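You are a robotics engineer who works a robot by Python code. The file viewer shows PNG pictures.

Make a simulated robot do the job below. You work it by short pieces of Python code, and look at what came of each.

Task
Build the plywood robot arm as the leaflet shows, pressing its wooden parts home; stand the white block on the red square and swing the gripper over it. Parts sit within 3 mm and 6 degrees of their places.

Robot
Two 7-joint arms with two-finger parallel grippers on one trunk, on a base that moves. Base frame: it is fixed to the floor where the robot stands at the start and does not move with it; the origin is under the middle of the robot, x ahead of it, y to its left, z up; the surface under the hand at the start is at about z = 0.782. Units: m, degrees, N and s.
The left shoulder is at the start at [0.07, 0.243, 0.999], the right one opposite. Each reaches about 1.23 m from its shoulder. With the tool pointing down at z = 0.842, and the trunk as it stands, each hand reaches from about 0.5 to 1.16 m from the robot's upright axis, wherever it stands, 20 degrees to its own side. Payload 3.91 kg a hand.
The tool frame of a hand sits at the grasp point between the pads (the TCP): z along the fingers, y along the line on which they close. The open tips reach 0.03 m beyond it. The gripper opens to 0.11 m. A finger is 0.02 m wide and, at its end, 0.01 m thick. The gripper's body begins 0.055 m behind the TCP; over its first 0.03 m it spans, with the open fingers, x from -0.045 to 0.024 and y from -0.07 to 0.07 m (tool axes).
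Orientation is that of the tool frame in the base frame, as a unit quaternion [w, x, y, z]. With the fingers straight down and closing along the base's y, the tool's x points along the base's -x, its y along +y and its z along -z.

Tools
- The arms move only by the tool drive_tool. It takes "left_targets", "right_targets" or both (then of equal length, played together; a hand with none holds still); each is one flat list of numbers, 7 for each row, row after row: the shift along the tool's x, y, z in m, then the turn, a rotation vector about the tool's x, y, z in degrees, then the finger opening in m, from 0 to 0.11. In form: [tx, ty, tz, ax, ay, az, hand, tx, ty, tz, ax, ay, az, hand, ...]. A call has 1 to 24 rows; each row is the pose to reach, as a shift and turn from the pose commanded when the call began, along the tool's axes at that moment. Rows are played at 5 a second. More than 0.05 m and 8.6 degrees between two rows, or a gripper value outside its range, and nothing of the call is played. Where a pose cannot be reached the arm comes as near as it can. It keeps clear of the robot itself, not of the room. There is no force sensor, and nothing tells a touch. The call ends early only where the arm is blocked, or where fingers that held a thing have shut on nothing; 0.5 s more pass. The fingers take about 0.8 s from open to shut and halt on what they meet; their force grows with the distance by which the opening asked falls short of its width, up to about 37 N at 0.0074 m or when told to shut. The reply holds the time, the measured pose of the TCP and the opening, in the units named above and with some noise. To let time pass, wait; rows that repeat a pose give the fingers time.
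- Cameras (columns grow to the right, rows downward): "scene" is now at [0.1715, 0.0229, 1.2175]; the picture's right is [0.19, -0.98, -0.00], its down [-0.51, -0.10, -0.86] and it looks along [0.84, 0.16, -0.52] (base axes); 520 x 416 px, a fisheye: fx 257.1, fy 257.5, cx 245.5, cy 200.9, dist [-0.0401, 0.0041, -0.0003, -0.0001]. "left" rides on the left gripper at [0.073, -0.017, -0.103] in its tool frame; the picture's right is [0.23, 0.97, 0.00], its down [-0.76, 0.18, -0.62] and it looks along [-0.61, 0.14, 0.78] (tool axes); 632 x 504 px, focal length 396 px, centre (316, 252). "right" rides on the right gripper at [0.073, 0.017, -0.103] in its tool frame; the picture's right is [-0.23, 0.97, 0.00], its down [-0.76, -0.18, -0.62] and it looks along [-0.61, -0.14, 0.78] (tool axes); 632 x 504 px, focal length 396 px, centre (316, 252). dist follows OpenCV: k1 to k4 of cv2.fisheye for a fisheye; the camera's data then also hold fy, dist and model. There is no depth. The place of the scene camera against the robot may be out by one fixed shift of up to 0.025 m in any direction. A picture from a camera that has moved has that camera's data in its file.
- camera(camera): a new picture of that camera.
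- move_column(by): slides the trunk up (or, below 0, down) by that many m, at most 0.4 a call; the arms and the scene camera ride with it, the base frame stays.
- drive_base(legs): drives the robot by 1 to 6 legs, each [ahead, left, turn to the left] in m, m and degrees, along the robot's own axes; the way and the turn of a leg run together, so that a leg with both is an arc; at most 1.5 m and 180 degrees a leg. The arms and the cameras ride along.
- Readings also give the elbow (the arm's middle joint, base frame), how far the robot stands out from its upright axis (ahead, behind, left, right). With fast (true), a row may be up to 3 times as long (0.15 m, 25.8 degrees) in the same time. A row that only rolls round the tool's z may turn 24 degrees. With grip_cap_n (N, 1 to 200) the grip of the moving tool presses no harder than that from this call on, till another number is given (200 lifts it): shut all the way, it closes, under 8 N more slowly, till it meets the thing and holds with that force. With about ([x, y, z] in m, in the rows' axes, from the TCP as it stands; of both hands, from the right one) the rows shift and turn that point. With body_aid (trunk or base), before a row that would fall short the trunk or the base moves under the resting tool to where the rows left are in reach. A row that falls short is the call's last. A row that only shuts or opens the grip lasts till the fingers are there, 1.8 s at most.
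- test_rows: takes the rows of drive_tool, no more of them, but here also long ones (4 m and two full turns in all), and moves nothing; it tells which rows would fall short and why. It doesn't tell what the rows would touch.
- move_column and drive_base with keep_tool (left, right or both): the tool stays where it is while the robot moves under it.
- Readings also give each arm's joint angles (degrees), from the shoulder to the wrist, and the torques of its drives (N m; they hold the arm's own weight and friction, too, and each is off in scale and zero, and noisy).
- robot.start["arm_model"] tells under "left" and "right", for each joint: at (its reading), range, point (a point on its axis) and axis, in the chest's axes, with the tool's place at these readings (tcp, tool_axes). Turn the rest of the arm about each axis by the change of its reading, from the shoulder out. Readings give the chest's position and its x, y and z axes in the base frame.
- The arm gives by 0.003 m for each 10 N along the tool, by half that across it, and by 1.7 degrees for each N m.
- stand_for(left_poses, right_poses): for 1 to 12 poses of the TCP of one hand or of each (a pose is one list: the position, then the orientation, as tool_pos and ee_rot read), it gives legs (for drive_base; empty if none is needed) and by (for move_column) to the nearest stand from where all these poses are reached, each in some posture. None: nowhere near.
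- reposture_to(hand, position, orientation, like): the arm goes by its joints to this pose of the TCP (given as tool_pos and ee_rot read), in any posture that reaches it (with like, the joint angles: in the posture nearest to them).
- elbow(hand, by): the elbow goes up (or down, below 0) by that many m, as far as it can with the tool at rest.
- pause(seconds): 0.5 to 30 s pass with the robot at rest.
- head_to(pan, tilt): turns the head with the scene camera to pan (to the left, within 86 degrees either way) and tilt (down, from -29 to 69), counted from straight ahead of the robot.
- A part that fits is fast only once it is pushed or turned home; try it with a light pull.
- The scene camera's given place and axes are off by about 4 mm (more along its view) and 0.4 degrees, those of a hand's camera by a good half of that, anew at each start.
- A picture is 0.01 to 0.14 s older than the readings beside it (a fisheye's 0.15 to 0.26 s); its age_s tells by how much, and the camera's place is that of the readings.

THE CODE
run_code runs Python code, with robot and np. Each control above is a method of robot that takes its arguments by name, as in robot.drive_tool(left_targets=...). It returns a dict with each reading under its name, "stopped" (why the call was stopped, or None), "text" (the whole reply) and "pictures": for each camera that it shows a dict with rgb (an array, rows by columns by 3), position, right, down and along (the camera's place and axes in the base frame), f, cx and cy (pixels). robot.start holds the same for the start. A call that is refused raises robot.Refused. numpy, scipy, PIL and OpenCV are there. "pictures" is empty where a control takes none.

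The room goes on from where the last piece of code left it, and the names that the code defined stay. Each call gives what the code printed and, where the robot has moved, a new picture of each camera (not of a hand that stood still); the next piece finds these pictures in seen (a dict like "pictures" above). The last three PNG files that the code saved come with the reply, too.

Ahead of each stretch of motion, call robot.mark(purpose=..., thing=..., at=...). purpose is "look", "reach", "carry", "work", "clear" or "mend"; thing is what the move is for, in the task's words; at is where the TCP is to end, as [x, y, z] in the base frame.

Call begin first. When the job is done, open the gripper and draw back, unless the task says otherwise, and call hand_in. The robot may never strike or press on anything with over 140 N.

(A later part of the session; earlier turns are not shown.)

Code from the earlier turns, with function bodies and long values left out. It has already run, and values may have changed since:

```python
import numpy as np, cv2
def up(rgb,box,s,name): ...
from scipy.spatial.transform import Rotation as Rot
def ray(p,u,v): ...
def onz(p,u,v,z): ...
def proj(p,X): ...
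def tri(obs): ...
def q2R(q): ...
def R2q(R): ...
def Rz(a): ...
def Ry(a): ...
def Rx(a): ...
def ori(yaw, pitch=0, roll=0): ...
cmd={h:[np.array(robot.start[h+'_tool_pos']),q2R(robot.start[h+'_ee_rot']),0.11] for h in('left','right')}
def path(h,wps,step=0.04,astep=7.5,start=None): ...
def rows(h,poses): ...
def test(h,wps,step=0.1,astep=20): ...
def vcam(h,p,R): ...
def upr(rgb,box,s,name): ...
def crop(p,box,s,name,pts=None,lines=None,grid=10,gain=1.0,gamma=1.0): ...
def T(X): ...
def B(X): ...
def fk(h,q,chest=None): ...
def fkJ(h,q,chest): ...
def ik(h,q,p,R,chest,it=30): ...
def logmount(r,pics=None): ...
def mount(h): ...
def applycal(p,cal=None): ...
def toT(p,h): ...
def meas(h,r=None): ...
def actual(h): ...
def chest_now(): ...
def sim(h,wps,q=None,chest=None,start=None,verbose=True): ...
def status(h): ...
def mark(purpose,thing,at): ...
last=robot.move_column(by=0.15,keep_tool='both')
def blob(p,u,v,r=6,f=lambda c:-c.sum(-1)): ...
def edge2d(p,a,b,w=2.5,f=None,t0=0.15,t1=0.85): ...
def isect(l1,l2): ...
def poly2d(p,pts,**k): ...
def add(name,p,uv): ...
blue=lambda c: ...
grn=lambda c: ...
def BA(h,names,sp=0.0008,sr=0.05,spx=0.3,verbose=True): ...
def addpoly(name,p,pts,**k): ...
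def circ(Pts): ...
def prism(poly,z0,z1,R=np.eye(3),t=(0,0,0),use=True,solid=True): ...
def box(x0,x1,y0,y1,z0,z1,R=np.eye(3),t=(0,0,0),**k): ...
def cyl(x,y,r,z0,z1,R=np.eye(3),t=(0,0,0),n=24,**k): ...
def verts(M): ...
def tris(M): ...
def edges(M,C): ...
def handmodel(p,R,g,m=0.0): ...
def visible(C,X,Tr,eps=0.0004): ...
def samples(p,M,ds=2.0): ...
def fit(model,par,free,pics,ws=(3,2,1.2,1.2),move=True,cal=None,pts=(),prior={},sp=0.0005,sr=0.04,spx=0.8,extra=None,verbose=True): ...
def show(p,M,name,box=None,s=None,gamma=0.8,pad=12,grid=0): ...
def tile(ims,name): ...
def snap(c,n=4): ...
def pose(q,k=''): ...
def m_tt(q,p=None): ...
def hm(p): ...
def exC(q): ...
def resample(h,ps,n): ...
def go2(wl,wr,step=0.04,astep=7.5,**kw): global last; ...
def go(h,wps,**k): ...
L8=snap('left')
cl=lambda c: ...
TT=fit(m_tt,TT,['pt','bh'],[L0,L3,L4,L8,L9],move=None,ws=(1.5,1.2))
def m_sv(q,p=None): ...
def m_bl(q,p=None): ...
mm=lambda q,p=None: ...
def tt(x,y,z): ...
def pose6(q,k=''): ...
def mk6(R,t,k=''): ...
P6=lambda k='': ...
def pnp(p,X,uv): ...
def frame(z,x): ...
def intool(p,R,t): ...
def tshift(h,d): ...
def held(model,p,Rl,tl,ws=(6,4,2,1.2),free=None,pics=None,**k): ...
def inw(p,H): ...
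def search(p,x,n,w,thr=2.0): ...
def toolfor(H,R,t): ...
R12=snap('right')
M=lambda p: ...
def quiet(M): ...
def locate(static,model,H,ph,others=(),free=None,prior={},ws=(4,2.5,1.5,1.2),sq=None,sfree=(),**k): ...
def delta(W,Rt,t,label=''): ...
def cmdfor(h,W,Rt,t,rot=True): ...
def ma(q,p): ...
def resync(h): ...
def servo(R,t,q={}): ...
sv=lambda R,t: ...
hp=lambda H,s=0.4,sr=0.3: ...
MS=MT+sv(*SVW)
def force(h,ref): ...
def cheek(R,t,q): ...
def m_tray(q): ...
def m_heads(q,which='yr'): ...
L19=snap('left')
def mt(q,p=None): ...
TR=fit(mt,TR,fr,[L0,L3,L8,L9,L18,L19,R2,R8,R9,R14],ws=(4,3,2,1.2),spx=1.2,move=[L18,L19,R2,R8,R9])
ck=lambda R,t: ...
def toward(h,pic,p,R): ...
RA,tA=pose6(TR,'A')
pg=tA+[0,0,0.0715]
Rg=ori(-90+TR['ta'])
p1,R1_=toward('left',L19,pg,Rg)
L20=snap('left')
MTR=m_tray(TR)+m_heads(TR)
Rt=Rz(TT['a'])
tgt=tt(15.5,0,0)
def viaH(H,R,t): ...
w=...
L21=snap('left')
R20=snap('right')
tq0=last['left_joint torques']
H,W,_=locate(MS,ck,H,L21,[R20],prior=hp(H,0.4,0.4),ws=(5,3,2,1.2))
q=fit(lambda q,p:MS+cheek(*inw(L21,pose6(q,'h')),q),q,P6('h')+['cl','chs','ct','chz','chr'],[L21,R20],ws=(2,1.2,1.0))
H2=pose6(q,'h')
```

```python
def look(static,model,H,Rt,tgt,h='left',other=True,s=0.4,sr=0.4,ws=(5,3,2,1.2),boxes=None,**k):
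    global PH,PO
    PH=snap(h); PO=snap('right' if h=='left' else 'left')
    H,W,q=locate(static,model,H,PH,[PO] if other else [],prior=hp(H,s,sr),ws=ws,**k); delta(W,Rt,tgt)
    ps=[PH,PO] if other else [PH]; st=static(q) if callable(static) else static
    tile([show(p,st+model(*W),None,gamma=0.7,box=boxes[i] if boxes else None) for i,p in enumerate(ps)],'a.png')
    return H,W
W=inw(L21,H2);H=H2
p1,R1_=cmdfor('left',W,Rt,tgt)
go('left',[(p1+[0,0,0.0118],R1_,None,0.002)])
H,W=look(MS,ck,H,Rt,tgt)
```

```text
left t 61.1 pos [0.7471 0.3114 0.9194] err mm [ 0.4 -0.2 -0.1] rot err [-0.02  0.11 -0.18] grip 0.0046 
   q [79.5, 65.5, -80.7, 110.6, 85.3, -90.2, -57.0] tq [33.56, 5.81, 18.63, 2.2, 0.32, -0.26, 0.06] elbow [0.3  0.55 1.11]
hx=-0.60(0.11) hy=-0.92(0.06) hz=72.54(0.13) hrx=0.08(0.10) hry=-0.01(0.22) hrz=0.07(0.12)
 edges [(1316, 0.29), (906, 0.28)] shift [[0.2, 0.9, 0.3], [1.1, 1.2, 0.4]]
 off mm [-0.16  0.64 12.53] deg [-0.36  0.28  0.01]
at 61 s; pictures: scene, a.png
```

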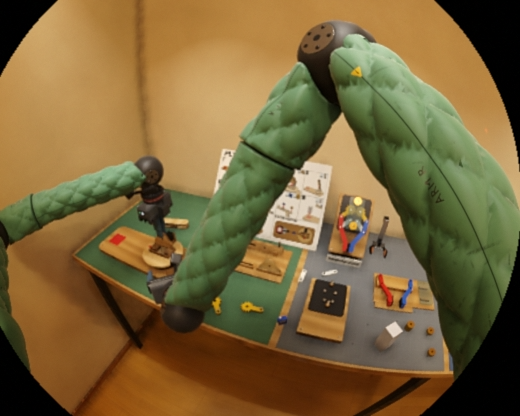

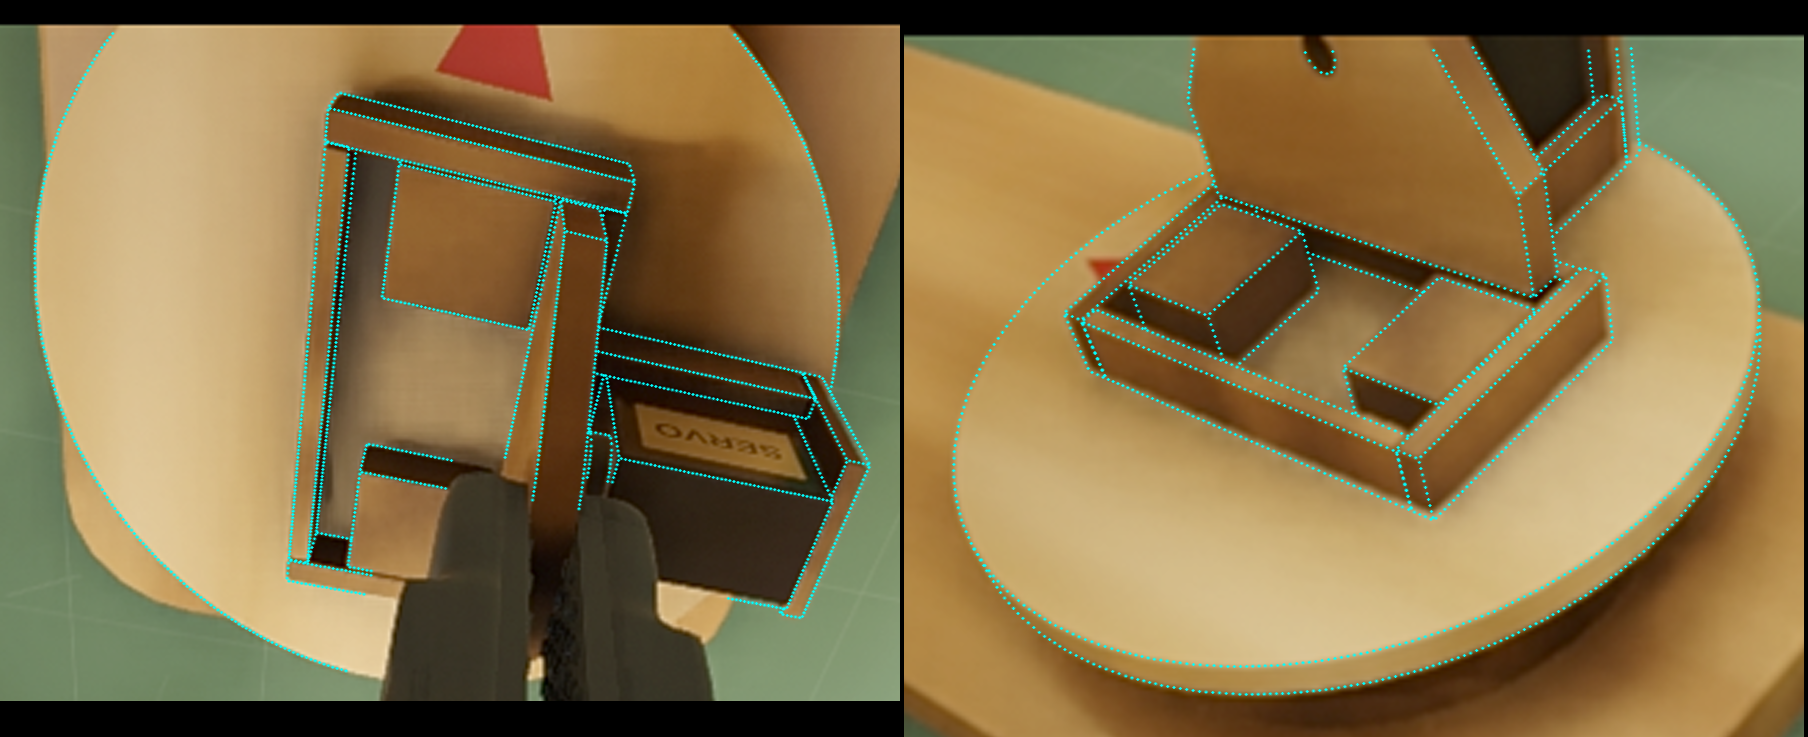

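```python
tq0=(np.array(tq0)+last['left_joint torques'])/2
p1=cmd['left'][0]+[0.0001,-0.0006,0]
go('left',[(p1+[0,0,-0.0005],None,None),(p1+[0,0,-0.0045],None,None,0.002),(p1+[0,0,-0.011],None,None,0.0035)])
print('F',force('left',tq0))
H,W=look(MS,ck,H,Rt,tgt)
```

```text
left t 62.4 pos [0.7479 0.3096 0.9083] err mm [ 1.2 -1.4 -0.2] rot err [-0.08  0.19 -0.26] grip 0.0046 
   q [78.7, 65.4, -80.9, 110.5, 84.7, -89.4, -57.0] tq [34.31, 6.39, 18.43, 2.49, 0.22, -0.19, 0.07] elbow [0.3  0.55 1.1 ]
F [-0.1  0.1 -0.4]
hx=-0.58(0.14) hy=-0.99(0.08) hz=72.53(0.17) hrx=0.10(0.11) hry=0.05(0.28) hrz=-0.05(0.14)
 edges [(1356, 0.31), (863, 0.28)] shift [[-0.1, 1.1, 0.7], [1.1, 1.1, 0.3]]
 off mm [ 0.14 -0.28  1.24] deg [-0.34  0.42 -0.01]
at 62 s; pictures: scene, left, a.png
```

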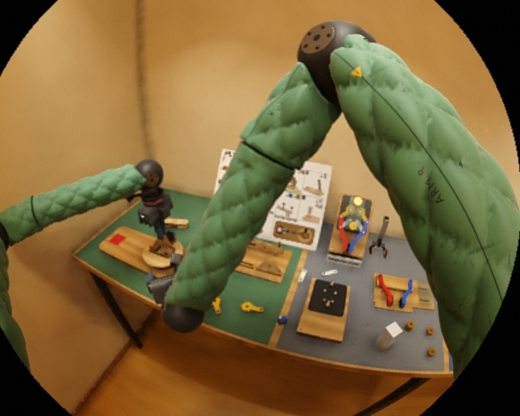

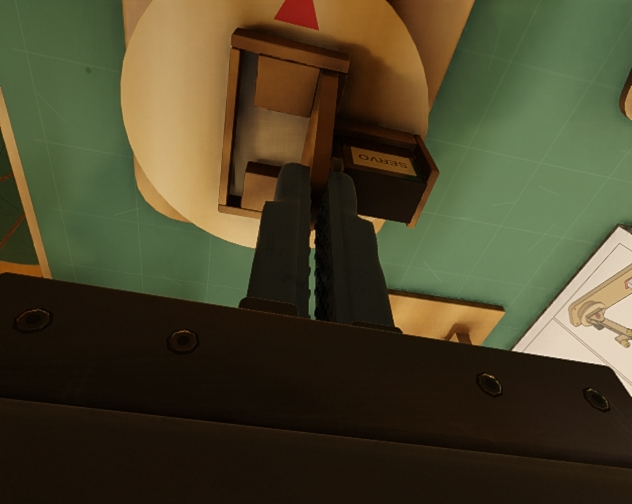

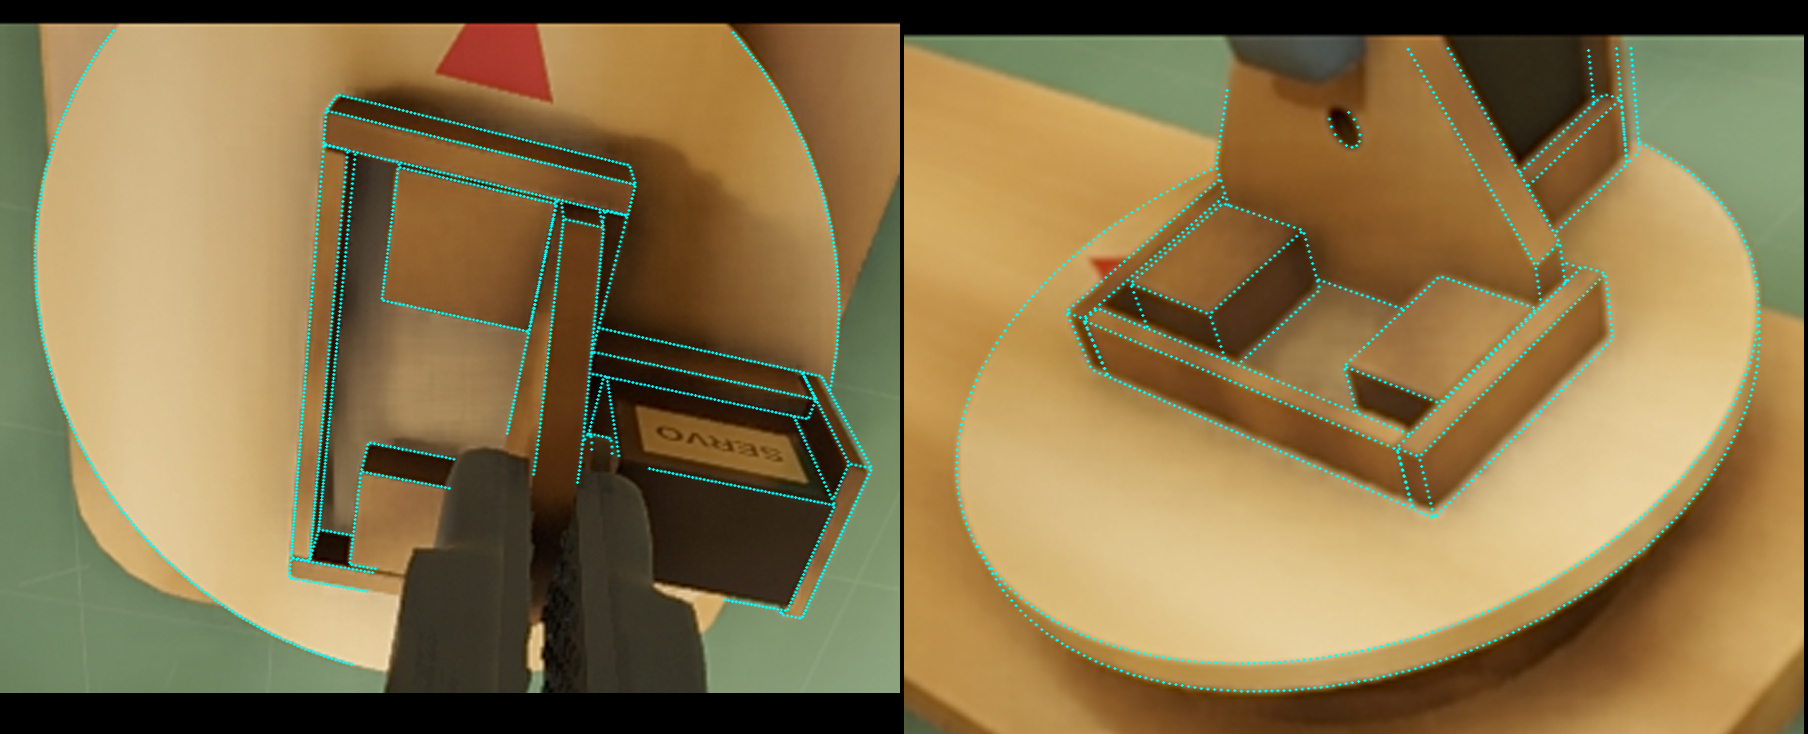

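```python
tq0=(2*tq0+last['left_joint torques'])/3
pz=cmd['left'][0]+[0,0.0002,-0.0012]
mark('work','side cheek',pz)
go('left',[(pz+[0,0,-0.0075],None,None,0.003)])
print('F',force('left',tq0))
H,W=look(MS,ck,H,Rt,tgt,s=1)
```

```text
left t 63.2 pos [0.7473 0.3097 0.9068] err mm [ 0.5 -1.5  7. ] rot err [ 0.09 -0.08 -0.26] grip 0.0046 
   q [78.4, 65.4, -80.9, 110.4, 84.3, -89.1, -57.1] tq [24.42, 4.45, 10.61, 1.58, 0.4, -0.03, 0.03] elbow [0.3  0.55 1.11]
F [-1.   1.1 15.4]
hx=-0.60(0.15) hy=-0.95(0.08) hz=72.52(0.18) hrx=-0.08(0.12) hry=-0.07(0.28) hrz=0.04(0.14)
 edges [(1315, 0.3), (866, 0.28)] shift [[0.6, 0.5, 0.2], [2.1, 1.6, 0.6]]
 off mm [ 0.01  0.   -0.18] deg [-0.19  0.07 -0.07]
at 63 s; pictures: scene, a.png
```

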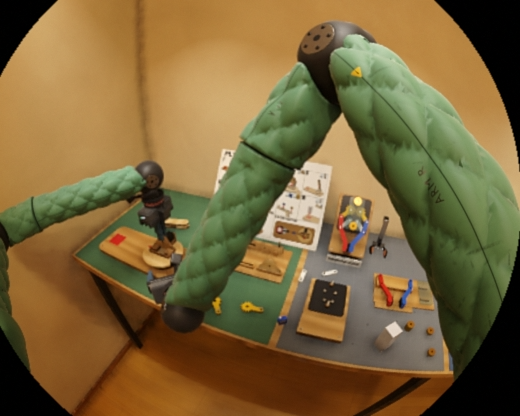

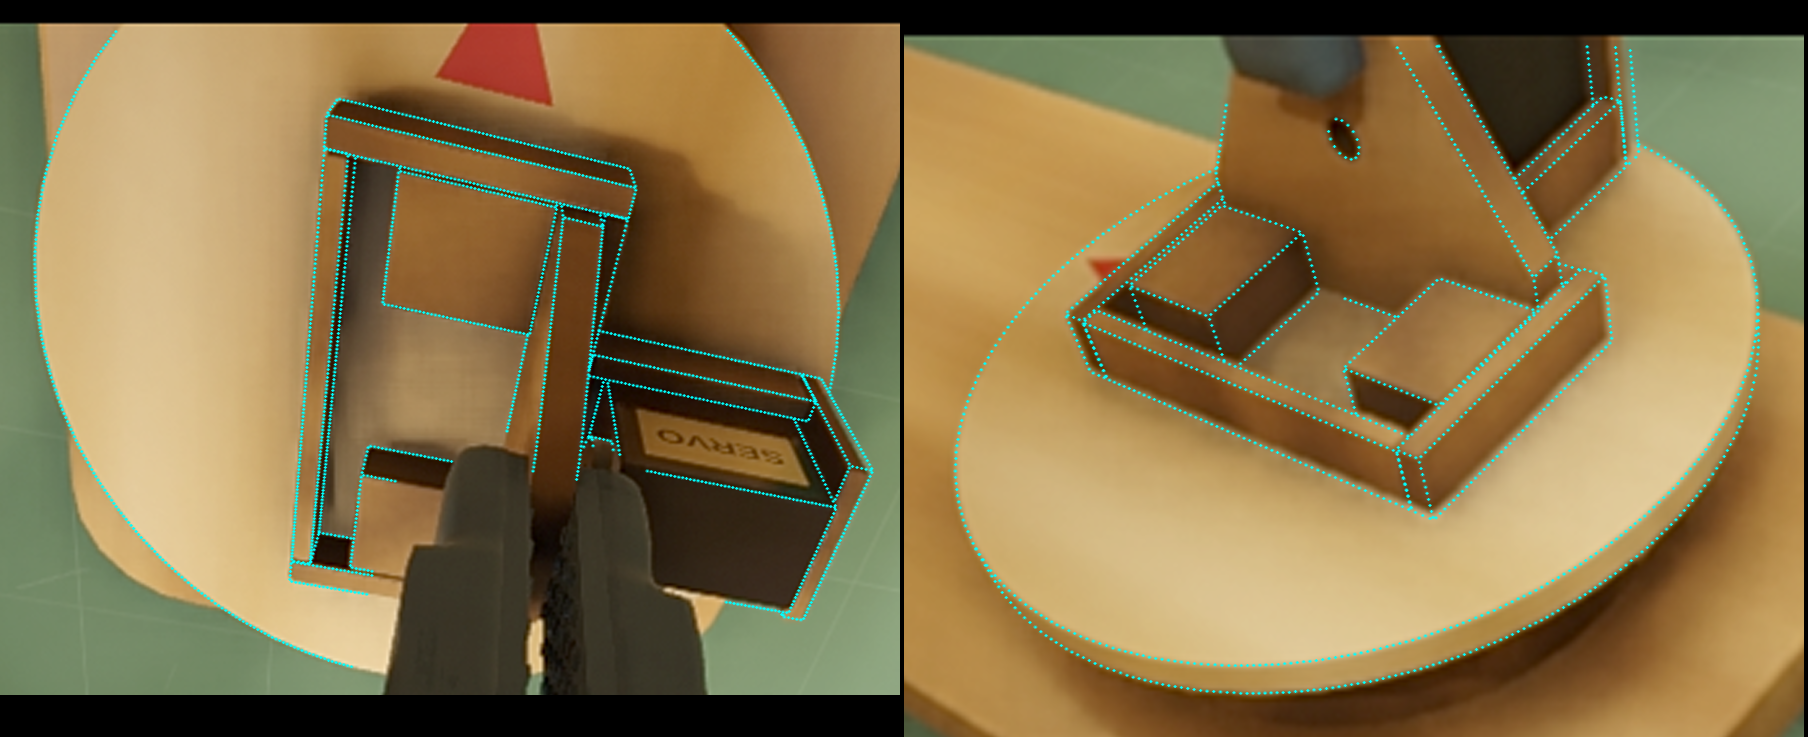

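```python
go('left',[(pz+[0,0,0.0025],None,None,0.004)])
print('F',force('left',tq0))
H,W=look(MS,ck,H,Rt,tgt,s=1)
```

```text
left t 64.0 pos [0.7455 0.3105 0.9065] err mm [-1.3 -0.7 -3.3] rot err [-0.05  0.24 -0.26] grip 0.0046 
   q [78.5, 65.4, -80.7, 110.4, 84.5, -89.5, -57.0] tq [37.88, 6.13, 21.71, -0.13, -0.66, 0.46, 0.03] elbow [0.3  0.55 1.11]
F [-5.7 -2.3 -4. ]
hx=-0.51(0.15) hy=-0.81(0.08) hz=72.56(0.18) hrx=-0.17(0.12) hry=0.15(0.29) hrz=0.03(0.14)
 edges [(1322, 0.29), (849, 0.27)] shift [[1.6, 0.3, 0.3], [1.8, 0.5, 0.5]]
 off mm [-0.02  0.06 -0.31] deg [-0.19  0.18 -0.07]
at 64 s; pictures: scene, a.png
```

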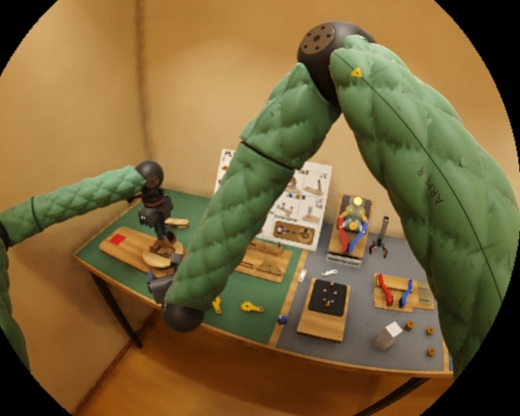

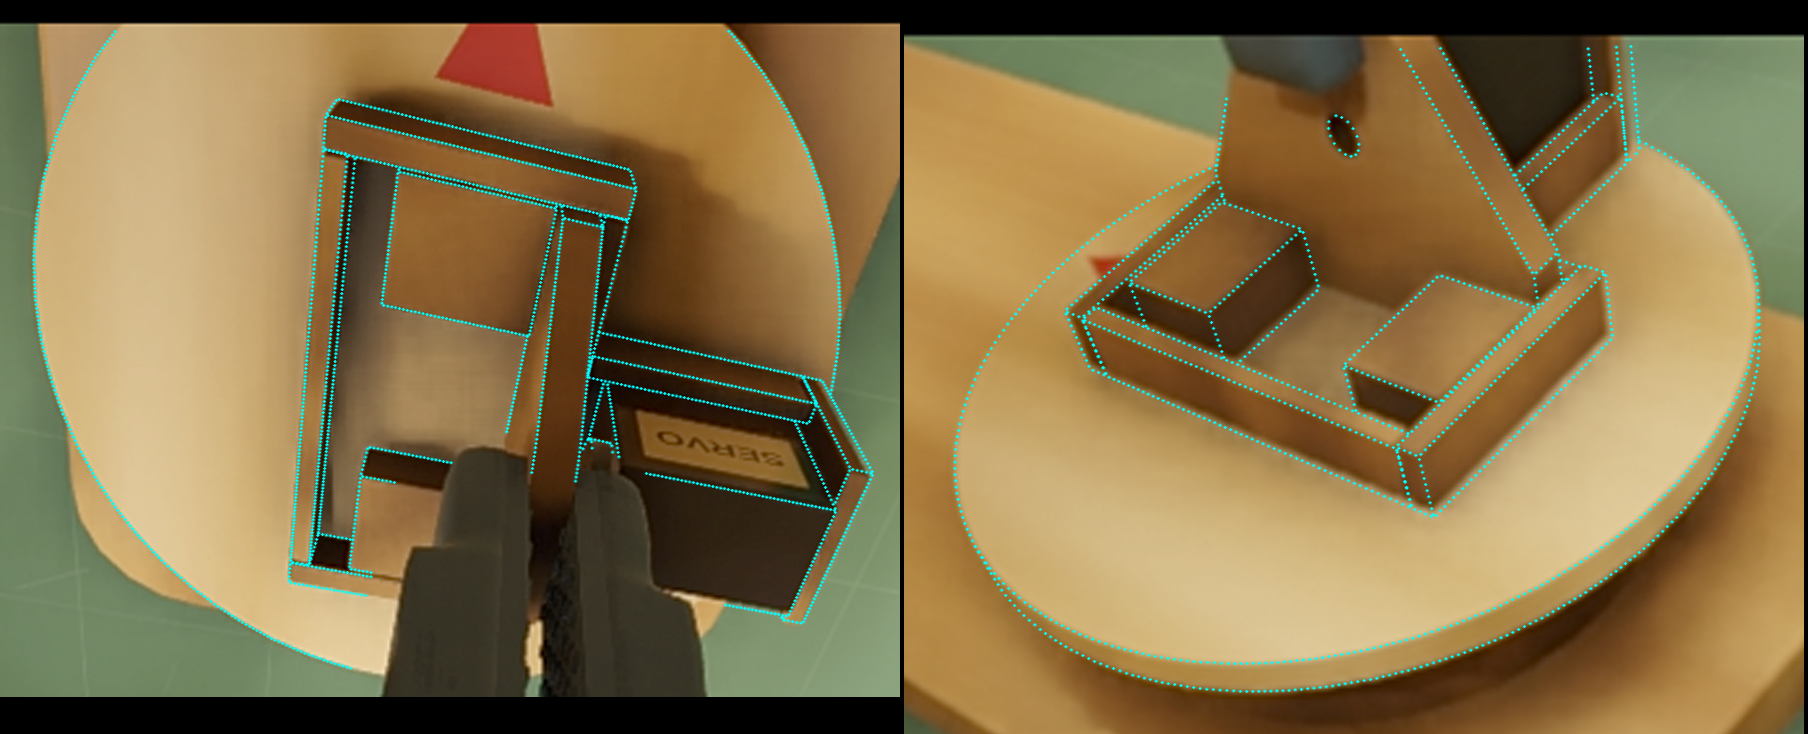

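```python
MS1=MS+ck(Rt,tgt); cmdA=(pz.copy(),cmd['left'][1].copy())
mark('clear','side cheek',cmd['left'][0]+[0,0,0.03])
go('left',[(None,None,0.022)],quiet=True)
RB,tB=pose6(TR,'B'); pg=tB+[0,0,0.0705]
p1=pg+(L20['cmd'][0]-L20['tp']); R1_=L20['cmd'][1]
mark('reach','side cheek',pg)
w=[(cmd['left'][0]+[0,0,0.028],None,None,0.014),((0.80,0.2,0.94),R1_,None),(p1+[0,0.01,0.05],None,0.024),(p1+[0,0,0.02],None,None,0.016),(p1,None,0.02,0.01)]
test('left',w); go('left',w); L22=snap('left')
fit(lambda q,p:MTR+ck(RB,tB),{},[],[L22],ws=(6,4,2,1.2))
H=intool(L22,RB,tB); print(H)
show(L22,MTR+ck(RB,tB),'a.png',box=(200,0,450,330))
```

```text
every row is in reach
left t 68.6 pos [ 0.8229 -0.0228  0.8578] err mm [ 0.9 -0.4 -4.3] rot err [ 0.08  0.28 -0.11] grip 0.0216 
   q [77.6, 34.2, -84.8, 106.4, 79.5, -91.3, -28.9] tq [45.02, 1.81, 18.08, 3.44, 0.25, -0.33, 0.05] elbow [0.54 0.39 1.05]

 edges [(1121, 0.2)] shift [[-0.4, 1.2, -1.4]]
(array([[-0.0049,  1.    , -0.0041],
       [ 0.9999,  0.0048, -0.0099],
       [-0.0098, -0.0041, -0.9999]]), array([-0.0002, -0.0001,  0.0668]))
at 69 s; pictures: scene, left, a.png
```

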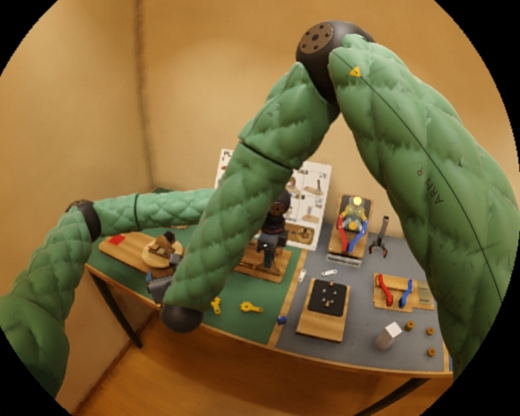

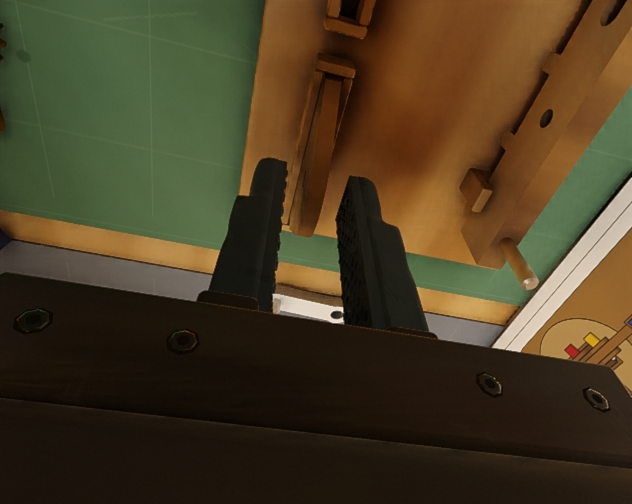

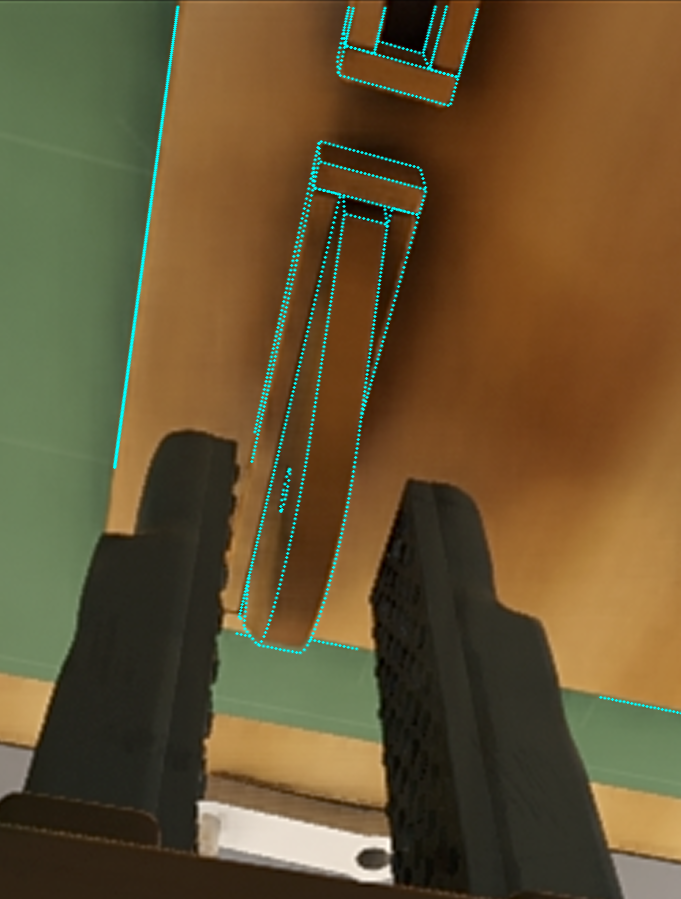

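```python
go('left',[(None,None,0.0)],quiet=True); print(last['left_grip_width'])
H=(Rot.from_matrix(np.array([H[0],H2[0]])).mean().as_matrix(),np.array([-0.5,-0.4,67.2])*1e-3)
tgt=tt(-15.5,0,0)
mark('carry','side cheek',viaH(H,Rt,tgt)[0])
w=[(cmd['left'][0]+[0,0,0.024],None,None,0.008),(viaH(H,Rt,(0.80,0.0,0.865))[0],None,None,0.025),(viaH(H,Rt,(0.724,0.228,0.87))[0],cmdA[1],None,0.035),(viaH(H,Rt,tt(-16,-8,25))[0],None,None,0.025),(viaH(H,Rt,tt(-16,0,14.5))[0],None,None,0.007)]
test('left',w); go('left',w); tq0=last['left_joint torques']
H,W=look(MS1,ck,H,Rt,tgt,s=0.6,sr=0.8,ws=(6,4,3,2,1.2))
```

```text
0.0054
every row is in reach
left t 74.2 pos [0.7174 0.309  0.9156] err mm [ 1.  -1.9 -1. ] rot err [-0.04 -0.05 -0.31] grip 0.0053 
   q [78.3, 68.2, -80.0, 114.4, 84.9, -89.8, -56.0] tq [32.3, 6.54, 17.95, 1.82, 0.18, -0.31, 0.1] elbow [0.28 0.56 1.11]
hx=-1.52(0.14) hy=-0.30(0.06) hz=68.59(0.13) hrx=0.28(0.09) hry=-0.11(0.26) hrz=0.15(0.12)
 edges [(1319, 0.23), (843, 0.25)] shift [[1.1, 1.4, 0.8], [1.7, 0.3, 0.8]]
 off mm [ 2.8  -1.46 12.27] deg [-0.4  -0.52 -0.66]
at 74 s; pictures: scene, left, a.png
```

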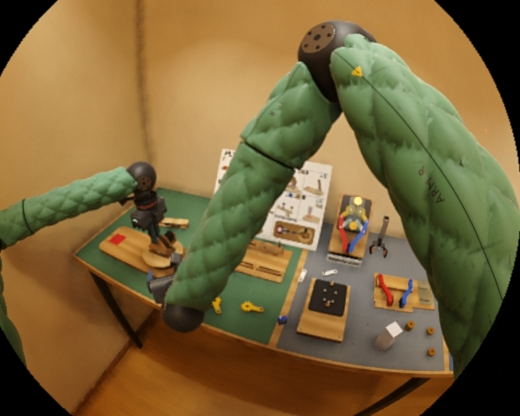

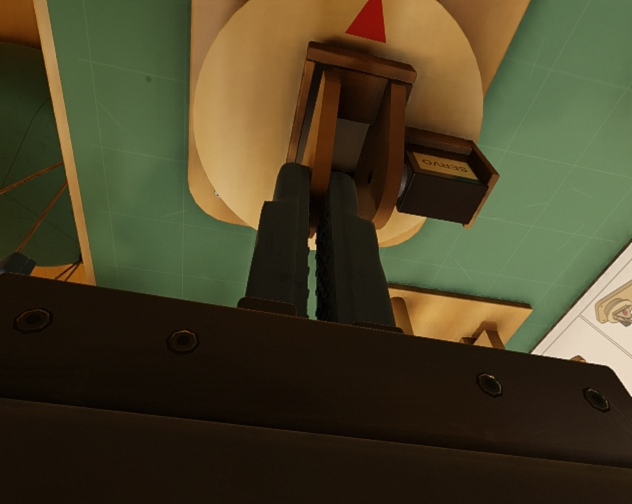

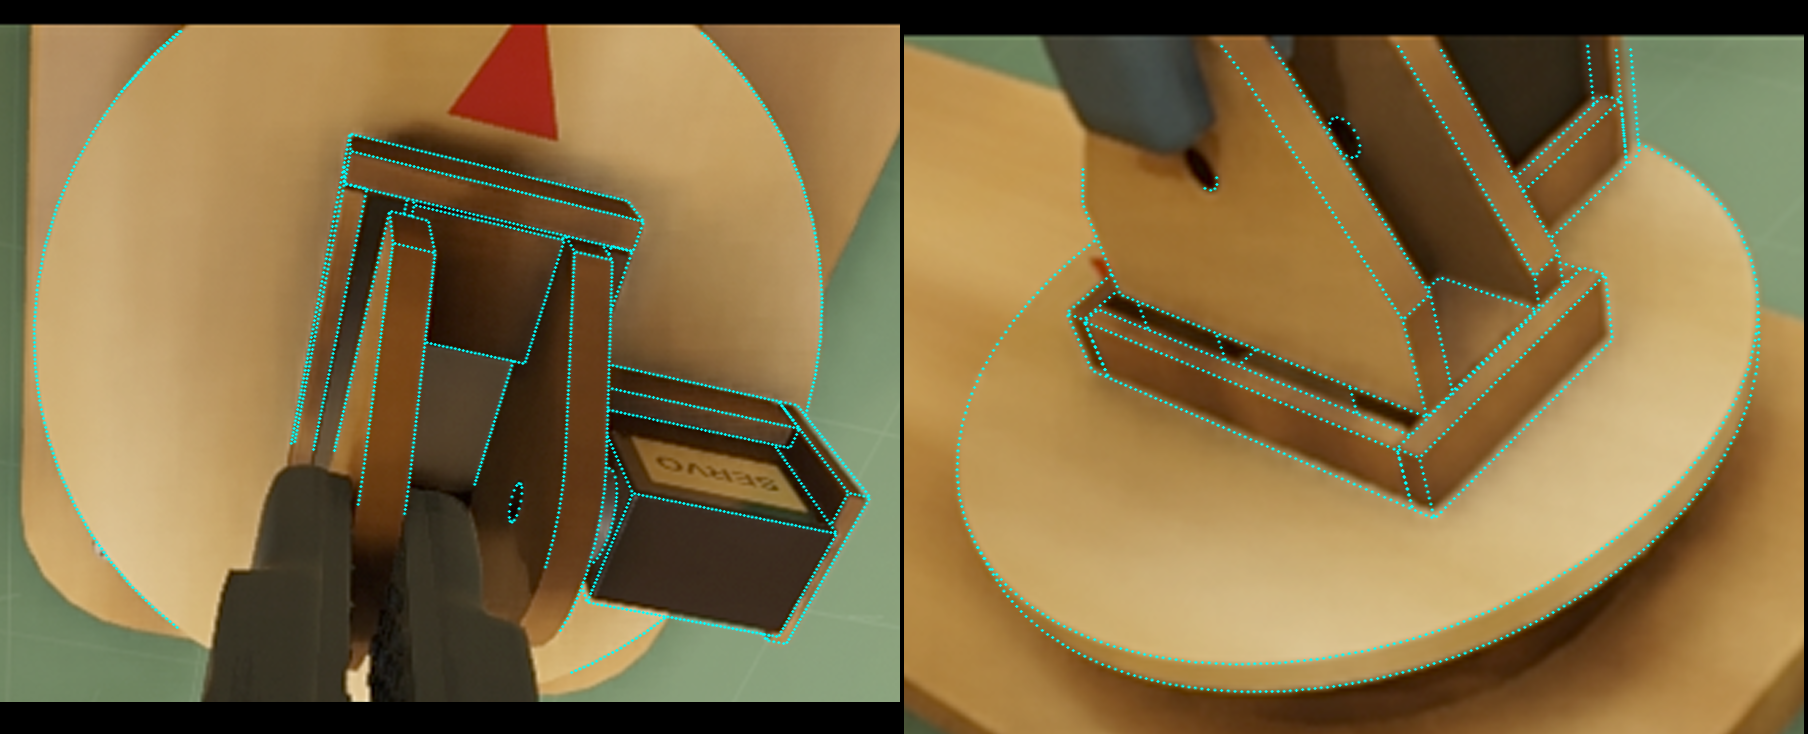

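```python
p1,R1_=cmdfor('left',W,Rt,tgt)
go('left',[(p1+[0,-0.0002,0.0125],R1_,None,0.002)])
H,W=look(MS1,ck,H,Rt,tgt)
```

```text
left t 75.0 pos [0.7148 0.3107 0.916 ] err mm [ 0.6 -0.9 -0.9] rot err [ 0.14  0.21 -0.1 ] grip 0.0053 
   q [78.4, 68.2, -80.1, 114.4, 85.0, -90.7, -55.0] tq [31.96, 6.67, 17.96, 1.85, 0.32, -0.35, 0.02] elbow [0.28 0.56 1.11]
hx=-1.56(0.10) hy=-0.21(0.06) hz=68.35(0.13) hrx=-0.15(0.09) hry=-0.16(0.22) hrz=-0.02(0.11)
 edges [(1342, 0.24), (853, 0.24)] shift [[1.1, 0.5, 0.3], [1.5, 0.2, 0.9]]
 off mm [-0.68 -0.12 12.76] deg [-0.02  0.15  0.22]
at 75 s; pictures: scene, a.png
```

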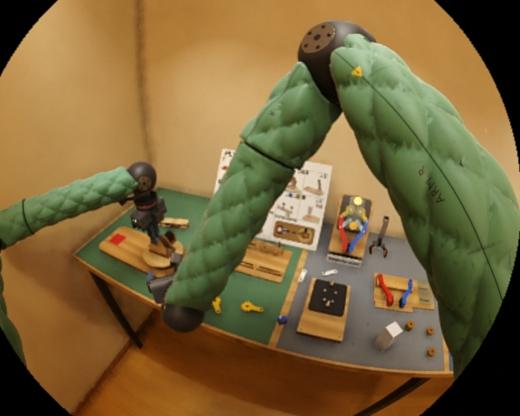

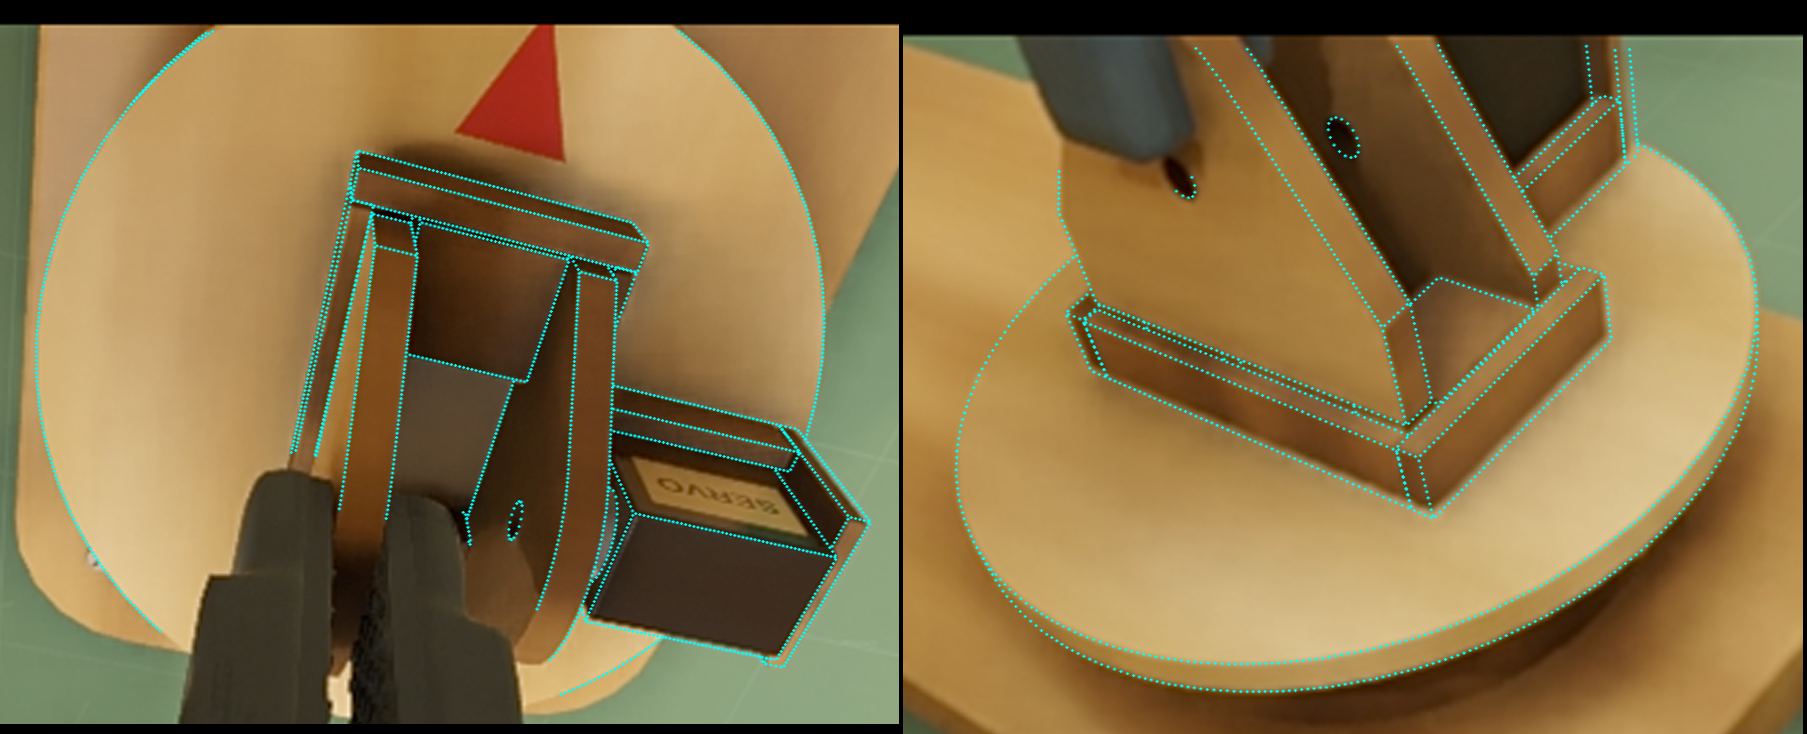

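```python
tq0=(np.array(tq0)+last['left_joint torques'])/2
p1=cmd['left'][0]+[0.0005,0.0002,0]
go('left',[(p1+[0,0,-0.0005],None,None),(p1+[0,0,-0.0045],None,None,0.002),(p1+[0,0,-0.010],None,None,0.0035)],quiet=True)
F=force('left',tq0);print('F',F)
H,W=look(MS1,ck,H,Rt,tgt)
dz=(W[1]-tgt)[2]
if dz<0.004 and abs(F[2])<5:
    pz=cmd['left'][0]+[0,0,-dz]; mark('work','side cheek',pz)
    go('left',[(pz+[0,0,-0.0075],None,None,0.003)],quiet=True); print('F',force('left',tq0)); H,W=look(MS1,ck,H,Rt,tgt,s=1)
    go('left',[(pz+[0,0,0.0025],None,None,0.004)]); print('F',force('left',tq0)); H,W=look(MS1,ck,H,Rt,tgt,s=1)
crop(R12,(210,0,430,90),8,'b.png',gamma=0.6);crop(L8,(395,85,632,255),7,'c.png',gamma=0.55)
```

```text
F [2.3 0.2 1.4]
hx=-1.52(0.16) hy=0.00(0.11) hz=68.47(0.21) hrx=-0.23(0.15) hry=0.09(0.29) hrz=-0.15(0.14)
 edges [(1309, 0.28), (792, 0.28)] shift [[0.4, 0.5, 0.2], [1.4, 0.8, 1.0]]
 off mm [-0.17 -0.28  4.92] deg [ 0.1  -0.31  0.31]
at 76 s; pictures: scene, left, a.png, b.png, c.png
```

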